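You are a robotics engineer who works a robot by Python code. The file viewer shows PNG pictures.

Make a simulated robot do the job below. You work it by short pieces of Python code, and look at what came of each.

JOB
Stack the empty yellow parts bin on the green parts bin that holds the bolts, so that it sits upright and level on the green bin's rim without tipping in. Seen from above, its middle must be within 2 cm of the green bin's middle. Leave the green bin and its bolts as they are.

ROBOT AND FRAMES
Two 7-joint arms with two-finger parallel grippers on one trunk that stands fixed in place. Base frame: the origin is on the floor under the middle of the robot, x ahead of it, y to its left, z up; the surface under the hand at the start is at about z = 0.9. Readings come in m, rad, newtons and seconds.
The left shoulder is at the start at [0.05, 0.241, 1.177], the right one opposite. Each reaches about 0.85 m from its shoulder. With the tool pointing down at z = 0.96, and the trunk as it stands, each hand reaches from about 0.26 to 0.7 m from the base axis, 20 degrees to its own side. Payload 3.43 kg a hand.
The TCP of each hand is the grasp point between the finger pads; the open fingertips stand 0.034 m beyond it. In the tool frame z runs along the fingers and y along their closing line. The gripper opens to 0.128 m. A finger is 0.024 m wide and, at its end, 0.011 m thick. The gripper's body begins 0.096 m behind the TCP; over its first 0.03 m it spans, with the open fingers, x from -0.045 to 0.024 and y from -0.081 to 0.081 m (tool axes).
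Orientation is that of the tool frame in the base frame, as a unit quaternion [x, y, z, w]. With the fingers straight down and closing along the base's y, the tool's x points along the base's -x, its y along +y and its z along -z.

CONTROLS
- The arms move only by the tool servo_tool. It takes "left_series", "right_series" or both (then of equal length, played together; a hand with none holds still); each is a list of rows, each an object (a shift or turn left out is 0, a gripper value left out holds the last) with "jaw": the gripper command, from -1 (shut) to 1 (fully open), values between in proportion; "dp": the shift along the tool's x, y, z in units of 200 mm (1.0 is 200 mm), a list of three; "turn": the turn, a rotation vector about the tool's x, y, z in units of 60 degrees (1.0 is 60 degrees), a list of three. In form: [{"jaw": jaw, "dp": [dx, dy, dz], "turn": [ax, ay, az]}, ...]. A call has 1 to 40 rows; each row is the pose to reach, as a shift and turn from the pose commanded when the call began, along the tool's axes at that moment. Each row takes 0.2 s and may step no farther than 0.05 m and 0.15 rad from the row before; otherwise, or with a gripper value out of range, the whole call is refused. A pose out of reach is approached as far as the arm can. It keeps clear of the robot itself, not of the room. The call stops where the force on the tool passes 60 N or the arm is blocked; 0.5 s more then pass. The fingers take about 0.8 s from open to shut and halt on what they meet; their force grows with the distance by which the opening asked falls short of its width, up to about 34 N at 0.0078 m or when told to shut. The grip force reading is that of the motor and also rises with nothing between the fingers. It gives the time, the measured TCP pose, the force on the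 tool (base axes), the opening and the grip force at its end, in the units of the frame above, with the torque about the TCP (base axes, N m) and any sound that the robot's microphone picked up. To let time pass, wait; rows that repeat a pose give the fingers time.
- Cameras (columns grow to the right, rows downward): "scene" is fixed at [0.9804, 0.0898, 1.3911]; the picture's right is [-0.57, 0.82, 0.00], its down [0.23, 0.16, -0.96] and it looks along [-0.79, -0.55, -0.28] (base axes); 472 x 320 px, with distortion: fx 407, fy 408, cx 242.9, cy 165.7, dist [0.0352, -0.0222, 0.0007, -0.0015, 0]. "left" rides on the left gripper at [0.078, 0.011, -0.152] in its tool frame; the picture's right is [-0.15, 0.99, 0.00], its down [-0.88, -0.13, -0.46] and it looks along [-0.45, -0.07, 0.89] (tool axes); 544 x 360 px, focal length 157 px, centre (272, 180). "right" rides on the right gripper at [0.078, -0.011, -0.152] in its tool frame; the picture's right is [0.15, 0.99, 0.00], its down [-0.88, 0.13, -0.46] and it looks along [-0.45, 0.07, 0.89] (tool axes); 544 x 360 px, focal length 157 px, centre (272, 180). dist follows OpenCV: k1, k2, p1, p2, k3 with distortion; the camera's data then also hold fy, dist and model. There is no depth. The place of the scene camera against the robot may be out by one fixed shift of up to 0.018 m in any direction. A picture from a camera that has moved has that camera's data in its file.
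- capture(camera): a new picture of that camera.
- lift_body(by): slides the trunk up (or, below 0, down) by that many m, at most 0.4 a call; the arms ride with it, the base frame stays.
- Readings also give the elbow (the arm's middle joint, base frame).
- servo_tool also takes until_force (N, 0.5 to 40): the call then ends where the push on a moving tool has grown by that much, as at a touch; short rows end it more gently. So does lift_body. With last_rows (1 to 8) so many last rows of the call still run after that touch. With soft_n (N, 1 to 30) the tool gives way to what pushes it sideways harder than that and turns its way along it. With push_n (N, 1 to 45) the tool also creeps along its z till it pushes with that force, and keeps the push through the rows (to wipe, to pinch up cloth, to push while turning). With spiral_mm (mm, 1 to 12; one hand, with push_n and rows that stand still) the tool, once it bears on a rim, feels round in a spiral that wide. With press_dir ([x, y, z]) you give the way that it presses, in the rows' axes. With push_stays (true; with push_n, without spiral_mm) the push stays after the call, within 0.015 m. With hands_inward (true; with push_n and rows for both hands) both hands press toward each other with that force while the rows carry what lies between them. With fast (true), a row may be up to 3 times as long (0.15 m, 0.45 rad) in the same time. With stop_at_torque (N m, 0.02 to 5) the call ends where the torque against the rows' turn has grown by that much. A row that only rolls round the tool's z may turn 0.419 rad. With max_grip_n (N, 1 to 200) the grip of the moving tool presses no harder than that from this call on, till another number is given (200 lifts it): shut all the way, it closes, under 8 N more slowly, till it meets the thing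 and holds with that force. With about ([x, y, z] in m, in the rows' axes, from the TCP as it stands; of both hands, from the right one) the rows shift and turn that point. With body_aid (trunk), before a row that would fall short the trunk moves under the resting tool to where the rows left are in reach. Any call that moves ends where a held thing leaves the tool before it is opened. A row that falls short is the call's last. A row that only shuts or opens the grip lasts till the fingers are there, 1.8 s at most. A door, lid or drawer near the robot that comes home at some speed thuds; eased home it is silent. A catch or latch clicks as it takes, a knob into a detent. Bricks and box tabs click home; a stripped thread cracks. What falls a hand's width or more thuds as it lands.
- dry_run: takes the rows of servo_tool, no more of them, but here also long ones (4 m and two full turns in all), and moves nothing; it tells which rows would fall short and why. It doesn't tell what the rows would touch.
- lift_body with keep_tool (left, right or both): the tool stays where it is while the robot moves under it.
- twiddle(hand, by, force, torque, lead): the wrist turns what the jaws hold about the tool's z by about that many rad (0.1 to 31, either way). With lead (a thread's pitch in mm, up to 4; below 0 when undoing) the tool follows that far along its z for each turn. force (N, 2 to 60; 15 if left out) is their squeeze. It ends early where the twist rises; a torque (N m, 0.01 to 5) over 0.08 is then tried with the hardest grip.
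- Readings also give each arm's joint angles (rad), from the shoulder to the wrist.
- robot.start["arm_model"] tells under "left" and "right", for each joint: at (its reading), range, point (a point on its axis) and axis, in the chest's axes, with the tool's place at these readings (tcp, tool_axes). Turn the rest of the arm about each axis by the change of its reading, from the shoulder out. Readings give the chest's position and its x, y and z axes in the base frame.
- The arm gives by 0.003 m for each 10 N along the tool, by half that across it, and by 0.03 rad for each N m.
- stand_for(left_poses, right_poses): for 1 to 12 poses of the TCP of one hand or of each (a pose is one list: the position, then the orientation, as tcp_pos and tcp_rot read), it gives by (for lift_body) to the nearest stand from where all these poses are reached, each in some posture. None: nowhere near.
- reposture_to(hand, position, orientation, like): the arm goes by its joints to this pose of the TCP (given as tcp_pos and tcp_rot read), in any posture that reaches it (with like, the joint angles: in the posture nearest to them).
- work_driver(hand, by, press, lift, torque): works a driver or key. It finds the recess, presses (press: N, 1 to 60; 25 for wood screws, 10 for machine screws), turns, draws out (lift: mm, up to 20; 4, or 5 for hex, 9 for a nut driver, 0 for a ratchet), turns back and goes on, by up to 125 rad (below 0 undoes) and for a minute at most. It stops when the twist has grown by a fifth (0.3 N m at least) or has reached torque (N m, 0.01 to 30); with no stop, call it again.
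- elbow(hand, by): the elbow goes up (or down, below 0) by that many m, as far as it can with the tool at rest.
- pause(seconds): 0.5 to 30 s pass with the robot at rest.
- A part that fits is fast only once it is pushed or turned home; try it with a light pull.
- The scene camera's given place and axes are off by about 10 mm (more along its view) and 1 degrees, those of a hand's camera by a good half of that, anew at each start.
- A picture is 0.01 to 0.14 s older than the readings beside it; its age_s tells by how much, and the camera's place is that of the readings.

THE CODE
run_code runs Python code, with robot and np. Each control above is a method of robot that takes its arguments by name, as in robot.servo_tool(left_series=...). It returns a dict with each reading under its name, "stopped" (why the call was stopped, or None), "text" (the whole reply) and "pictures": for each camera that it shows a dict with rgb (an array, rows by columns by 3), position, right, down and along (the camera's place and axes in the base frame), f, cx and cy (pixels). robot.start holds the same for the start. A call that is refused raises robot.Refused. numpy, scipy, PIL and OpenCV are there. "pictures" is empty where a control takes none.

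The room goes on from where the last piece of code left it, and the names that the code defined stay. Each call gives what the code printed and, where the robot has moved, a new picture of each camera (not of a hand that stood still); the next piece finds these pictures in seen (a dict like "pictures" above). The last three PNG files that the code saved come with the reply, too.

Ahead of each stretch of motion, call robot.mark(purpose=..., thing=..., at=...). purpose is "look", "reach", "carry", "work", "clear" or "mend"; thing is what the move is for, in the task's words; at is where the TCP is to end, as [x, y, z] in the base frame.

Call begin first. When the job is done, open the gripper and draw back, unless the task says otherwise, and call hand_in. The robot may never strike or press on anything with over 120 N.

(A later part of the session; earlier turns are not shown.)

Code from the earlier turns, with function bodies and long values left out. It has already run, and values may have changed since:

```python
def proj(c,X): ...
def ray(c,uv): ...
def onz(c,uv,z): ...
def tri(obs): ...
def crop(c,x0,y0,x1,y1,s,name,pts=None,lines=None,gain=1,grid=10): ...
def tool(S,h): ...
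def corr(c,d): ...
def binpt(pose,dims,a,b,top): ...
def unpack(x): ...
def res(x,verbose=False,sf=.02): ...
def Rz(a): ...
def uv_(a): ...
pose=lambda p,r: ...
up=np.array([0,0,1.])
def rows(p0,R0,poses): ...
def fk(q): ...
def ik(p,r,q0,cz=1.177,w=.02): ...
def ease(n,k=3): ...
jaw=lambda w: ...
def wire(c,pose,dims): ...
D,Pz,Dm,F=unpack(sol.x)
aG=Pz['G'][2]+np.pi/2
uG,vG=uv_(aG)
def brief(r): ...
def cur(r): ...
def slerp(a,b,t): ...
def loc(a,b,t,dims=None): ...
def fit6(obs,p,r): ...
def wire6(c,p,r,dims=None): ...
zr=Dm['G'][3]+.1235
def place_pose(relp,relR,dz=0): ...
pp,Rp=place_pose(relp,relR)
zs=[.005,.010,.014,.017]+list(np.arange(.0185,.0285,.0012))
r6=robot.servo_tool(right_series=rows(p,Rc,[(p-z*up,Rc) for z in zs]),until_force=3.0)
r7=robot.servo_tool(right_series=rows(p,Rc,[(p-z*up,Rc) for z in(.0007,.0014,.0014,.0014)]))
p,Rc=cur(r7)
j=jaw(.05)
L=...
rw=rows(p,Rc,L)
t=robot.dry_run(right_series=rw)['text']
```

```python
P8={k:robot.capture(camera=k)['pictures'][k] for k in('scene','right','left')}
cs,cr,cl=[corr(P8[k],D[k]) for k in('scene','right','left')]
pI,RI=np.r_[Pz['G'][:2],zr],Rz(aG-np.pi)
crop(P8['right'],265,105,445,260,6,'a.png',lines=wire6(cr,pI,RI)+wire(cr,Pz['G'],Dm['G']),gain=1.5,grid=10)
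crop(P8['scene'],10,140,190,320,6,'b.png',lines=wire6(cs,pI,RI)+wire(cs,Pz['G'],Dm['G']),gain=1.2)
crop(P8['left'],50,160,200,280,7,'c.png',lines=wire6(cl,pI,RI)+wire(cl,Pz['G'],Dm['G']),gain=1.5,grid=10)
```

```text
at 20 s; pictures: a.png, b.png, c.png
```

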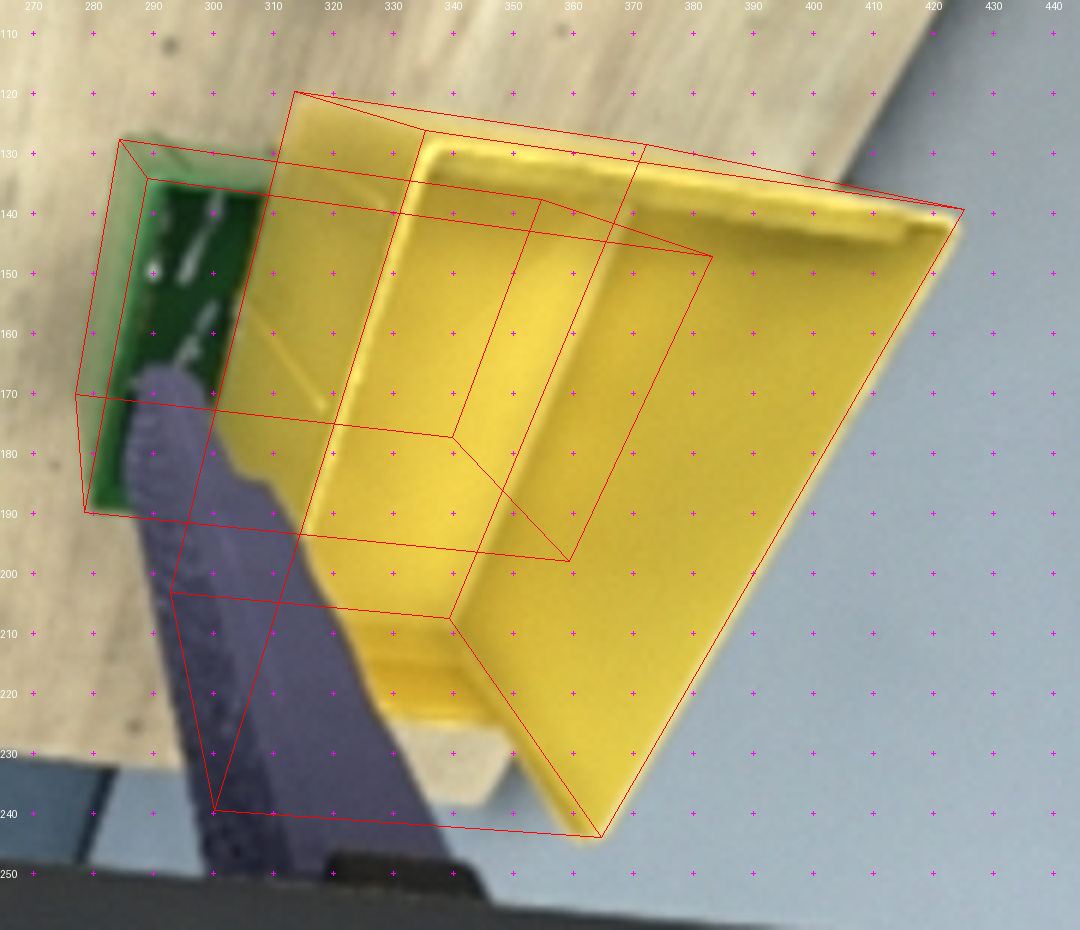

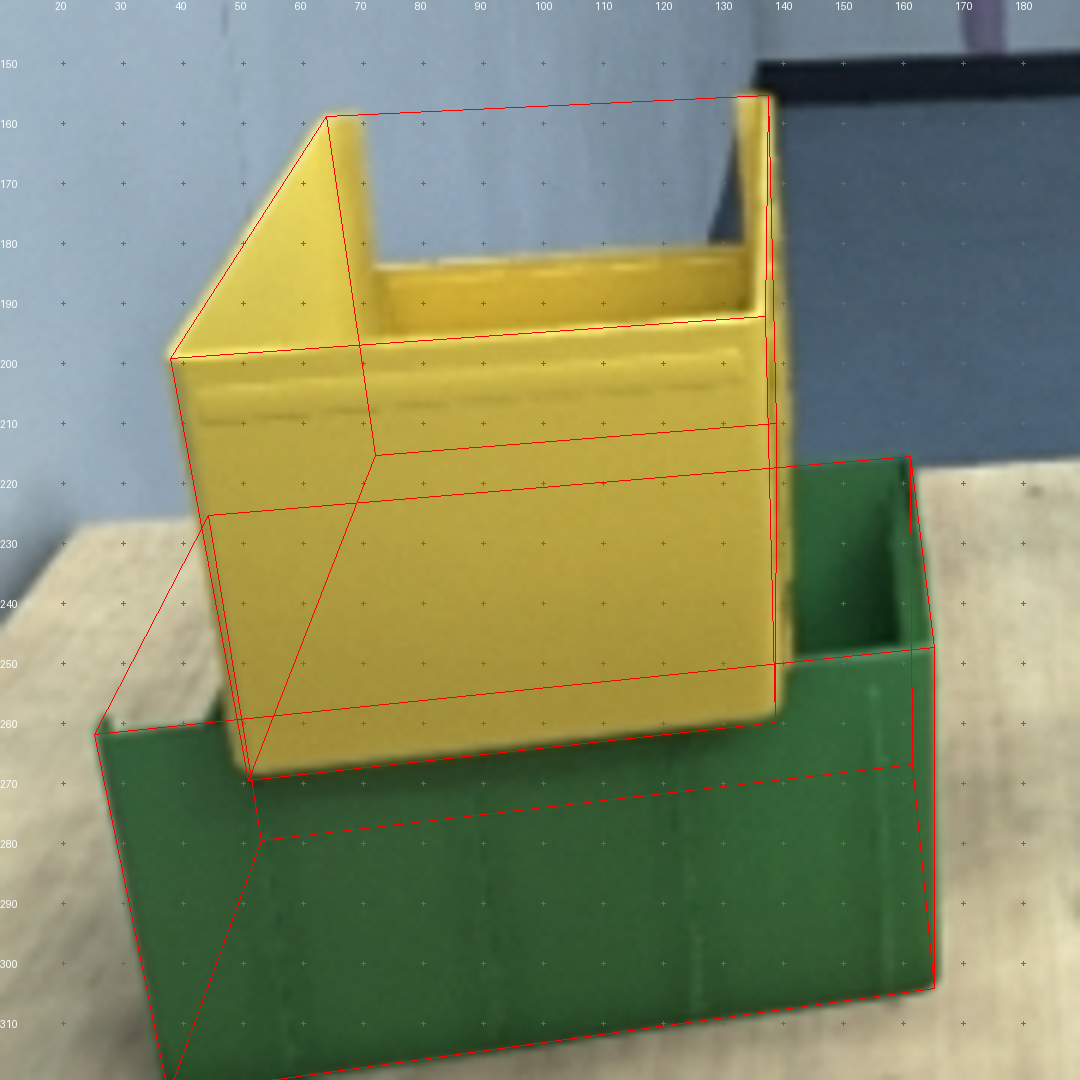

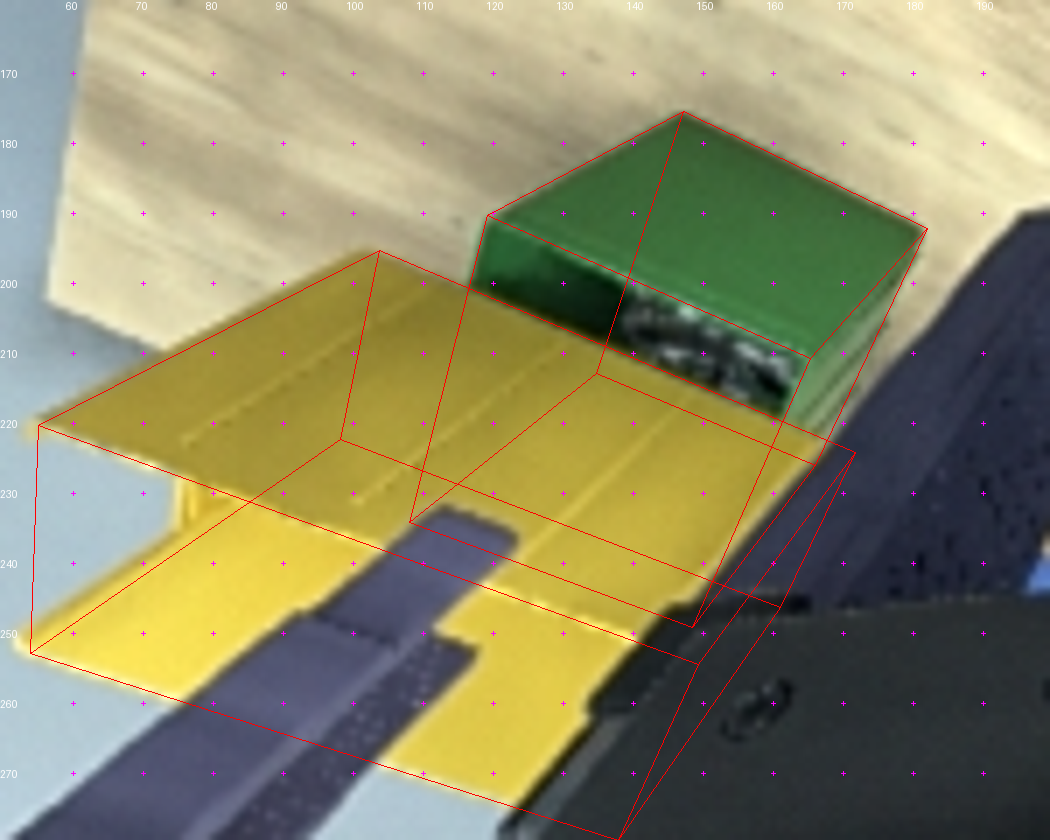

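Request:
hand_in()

```text
Handed in.
```

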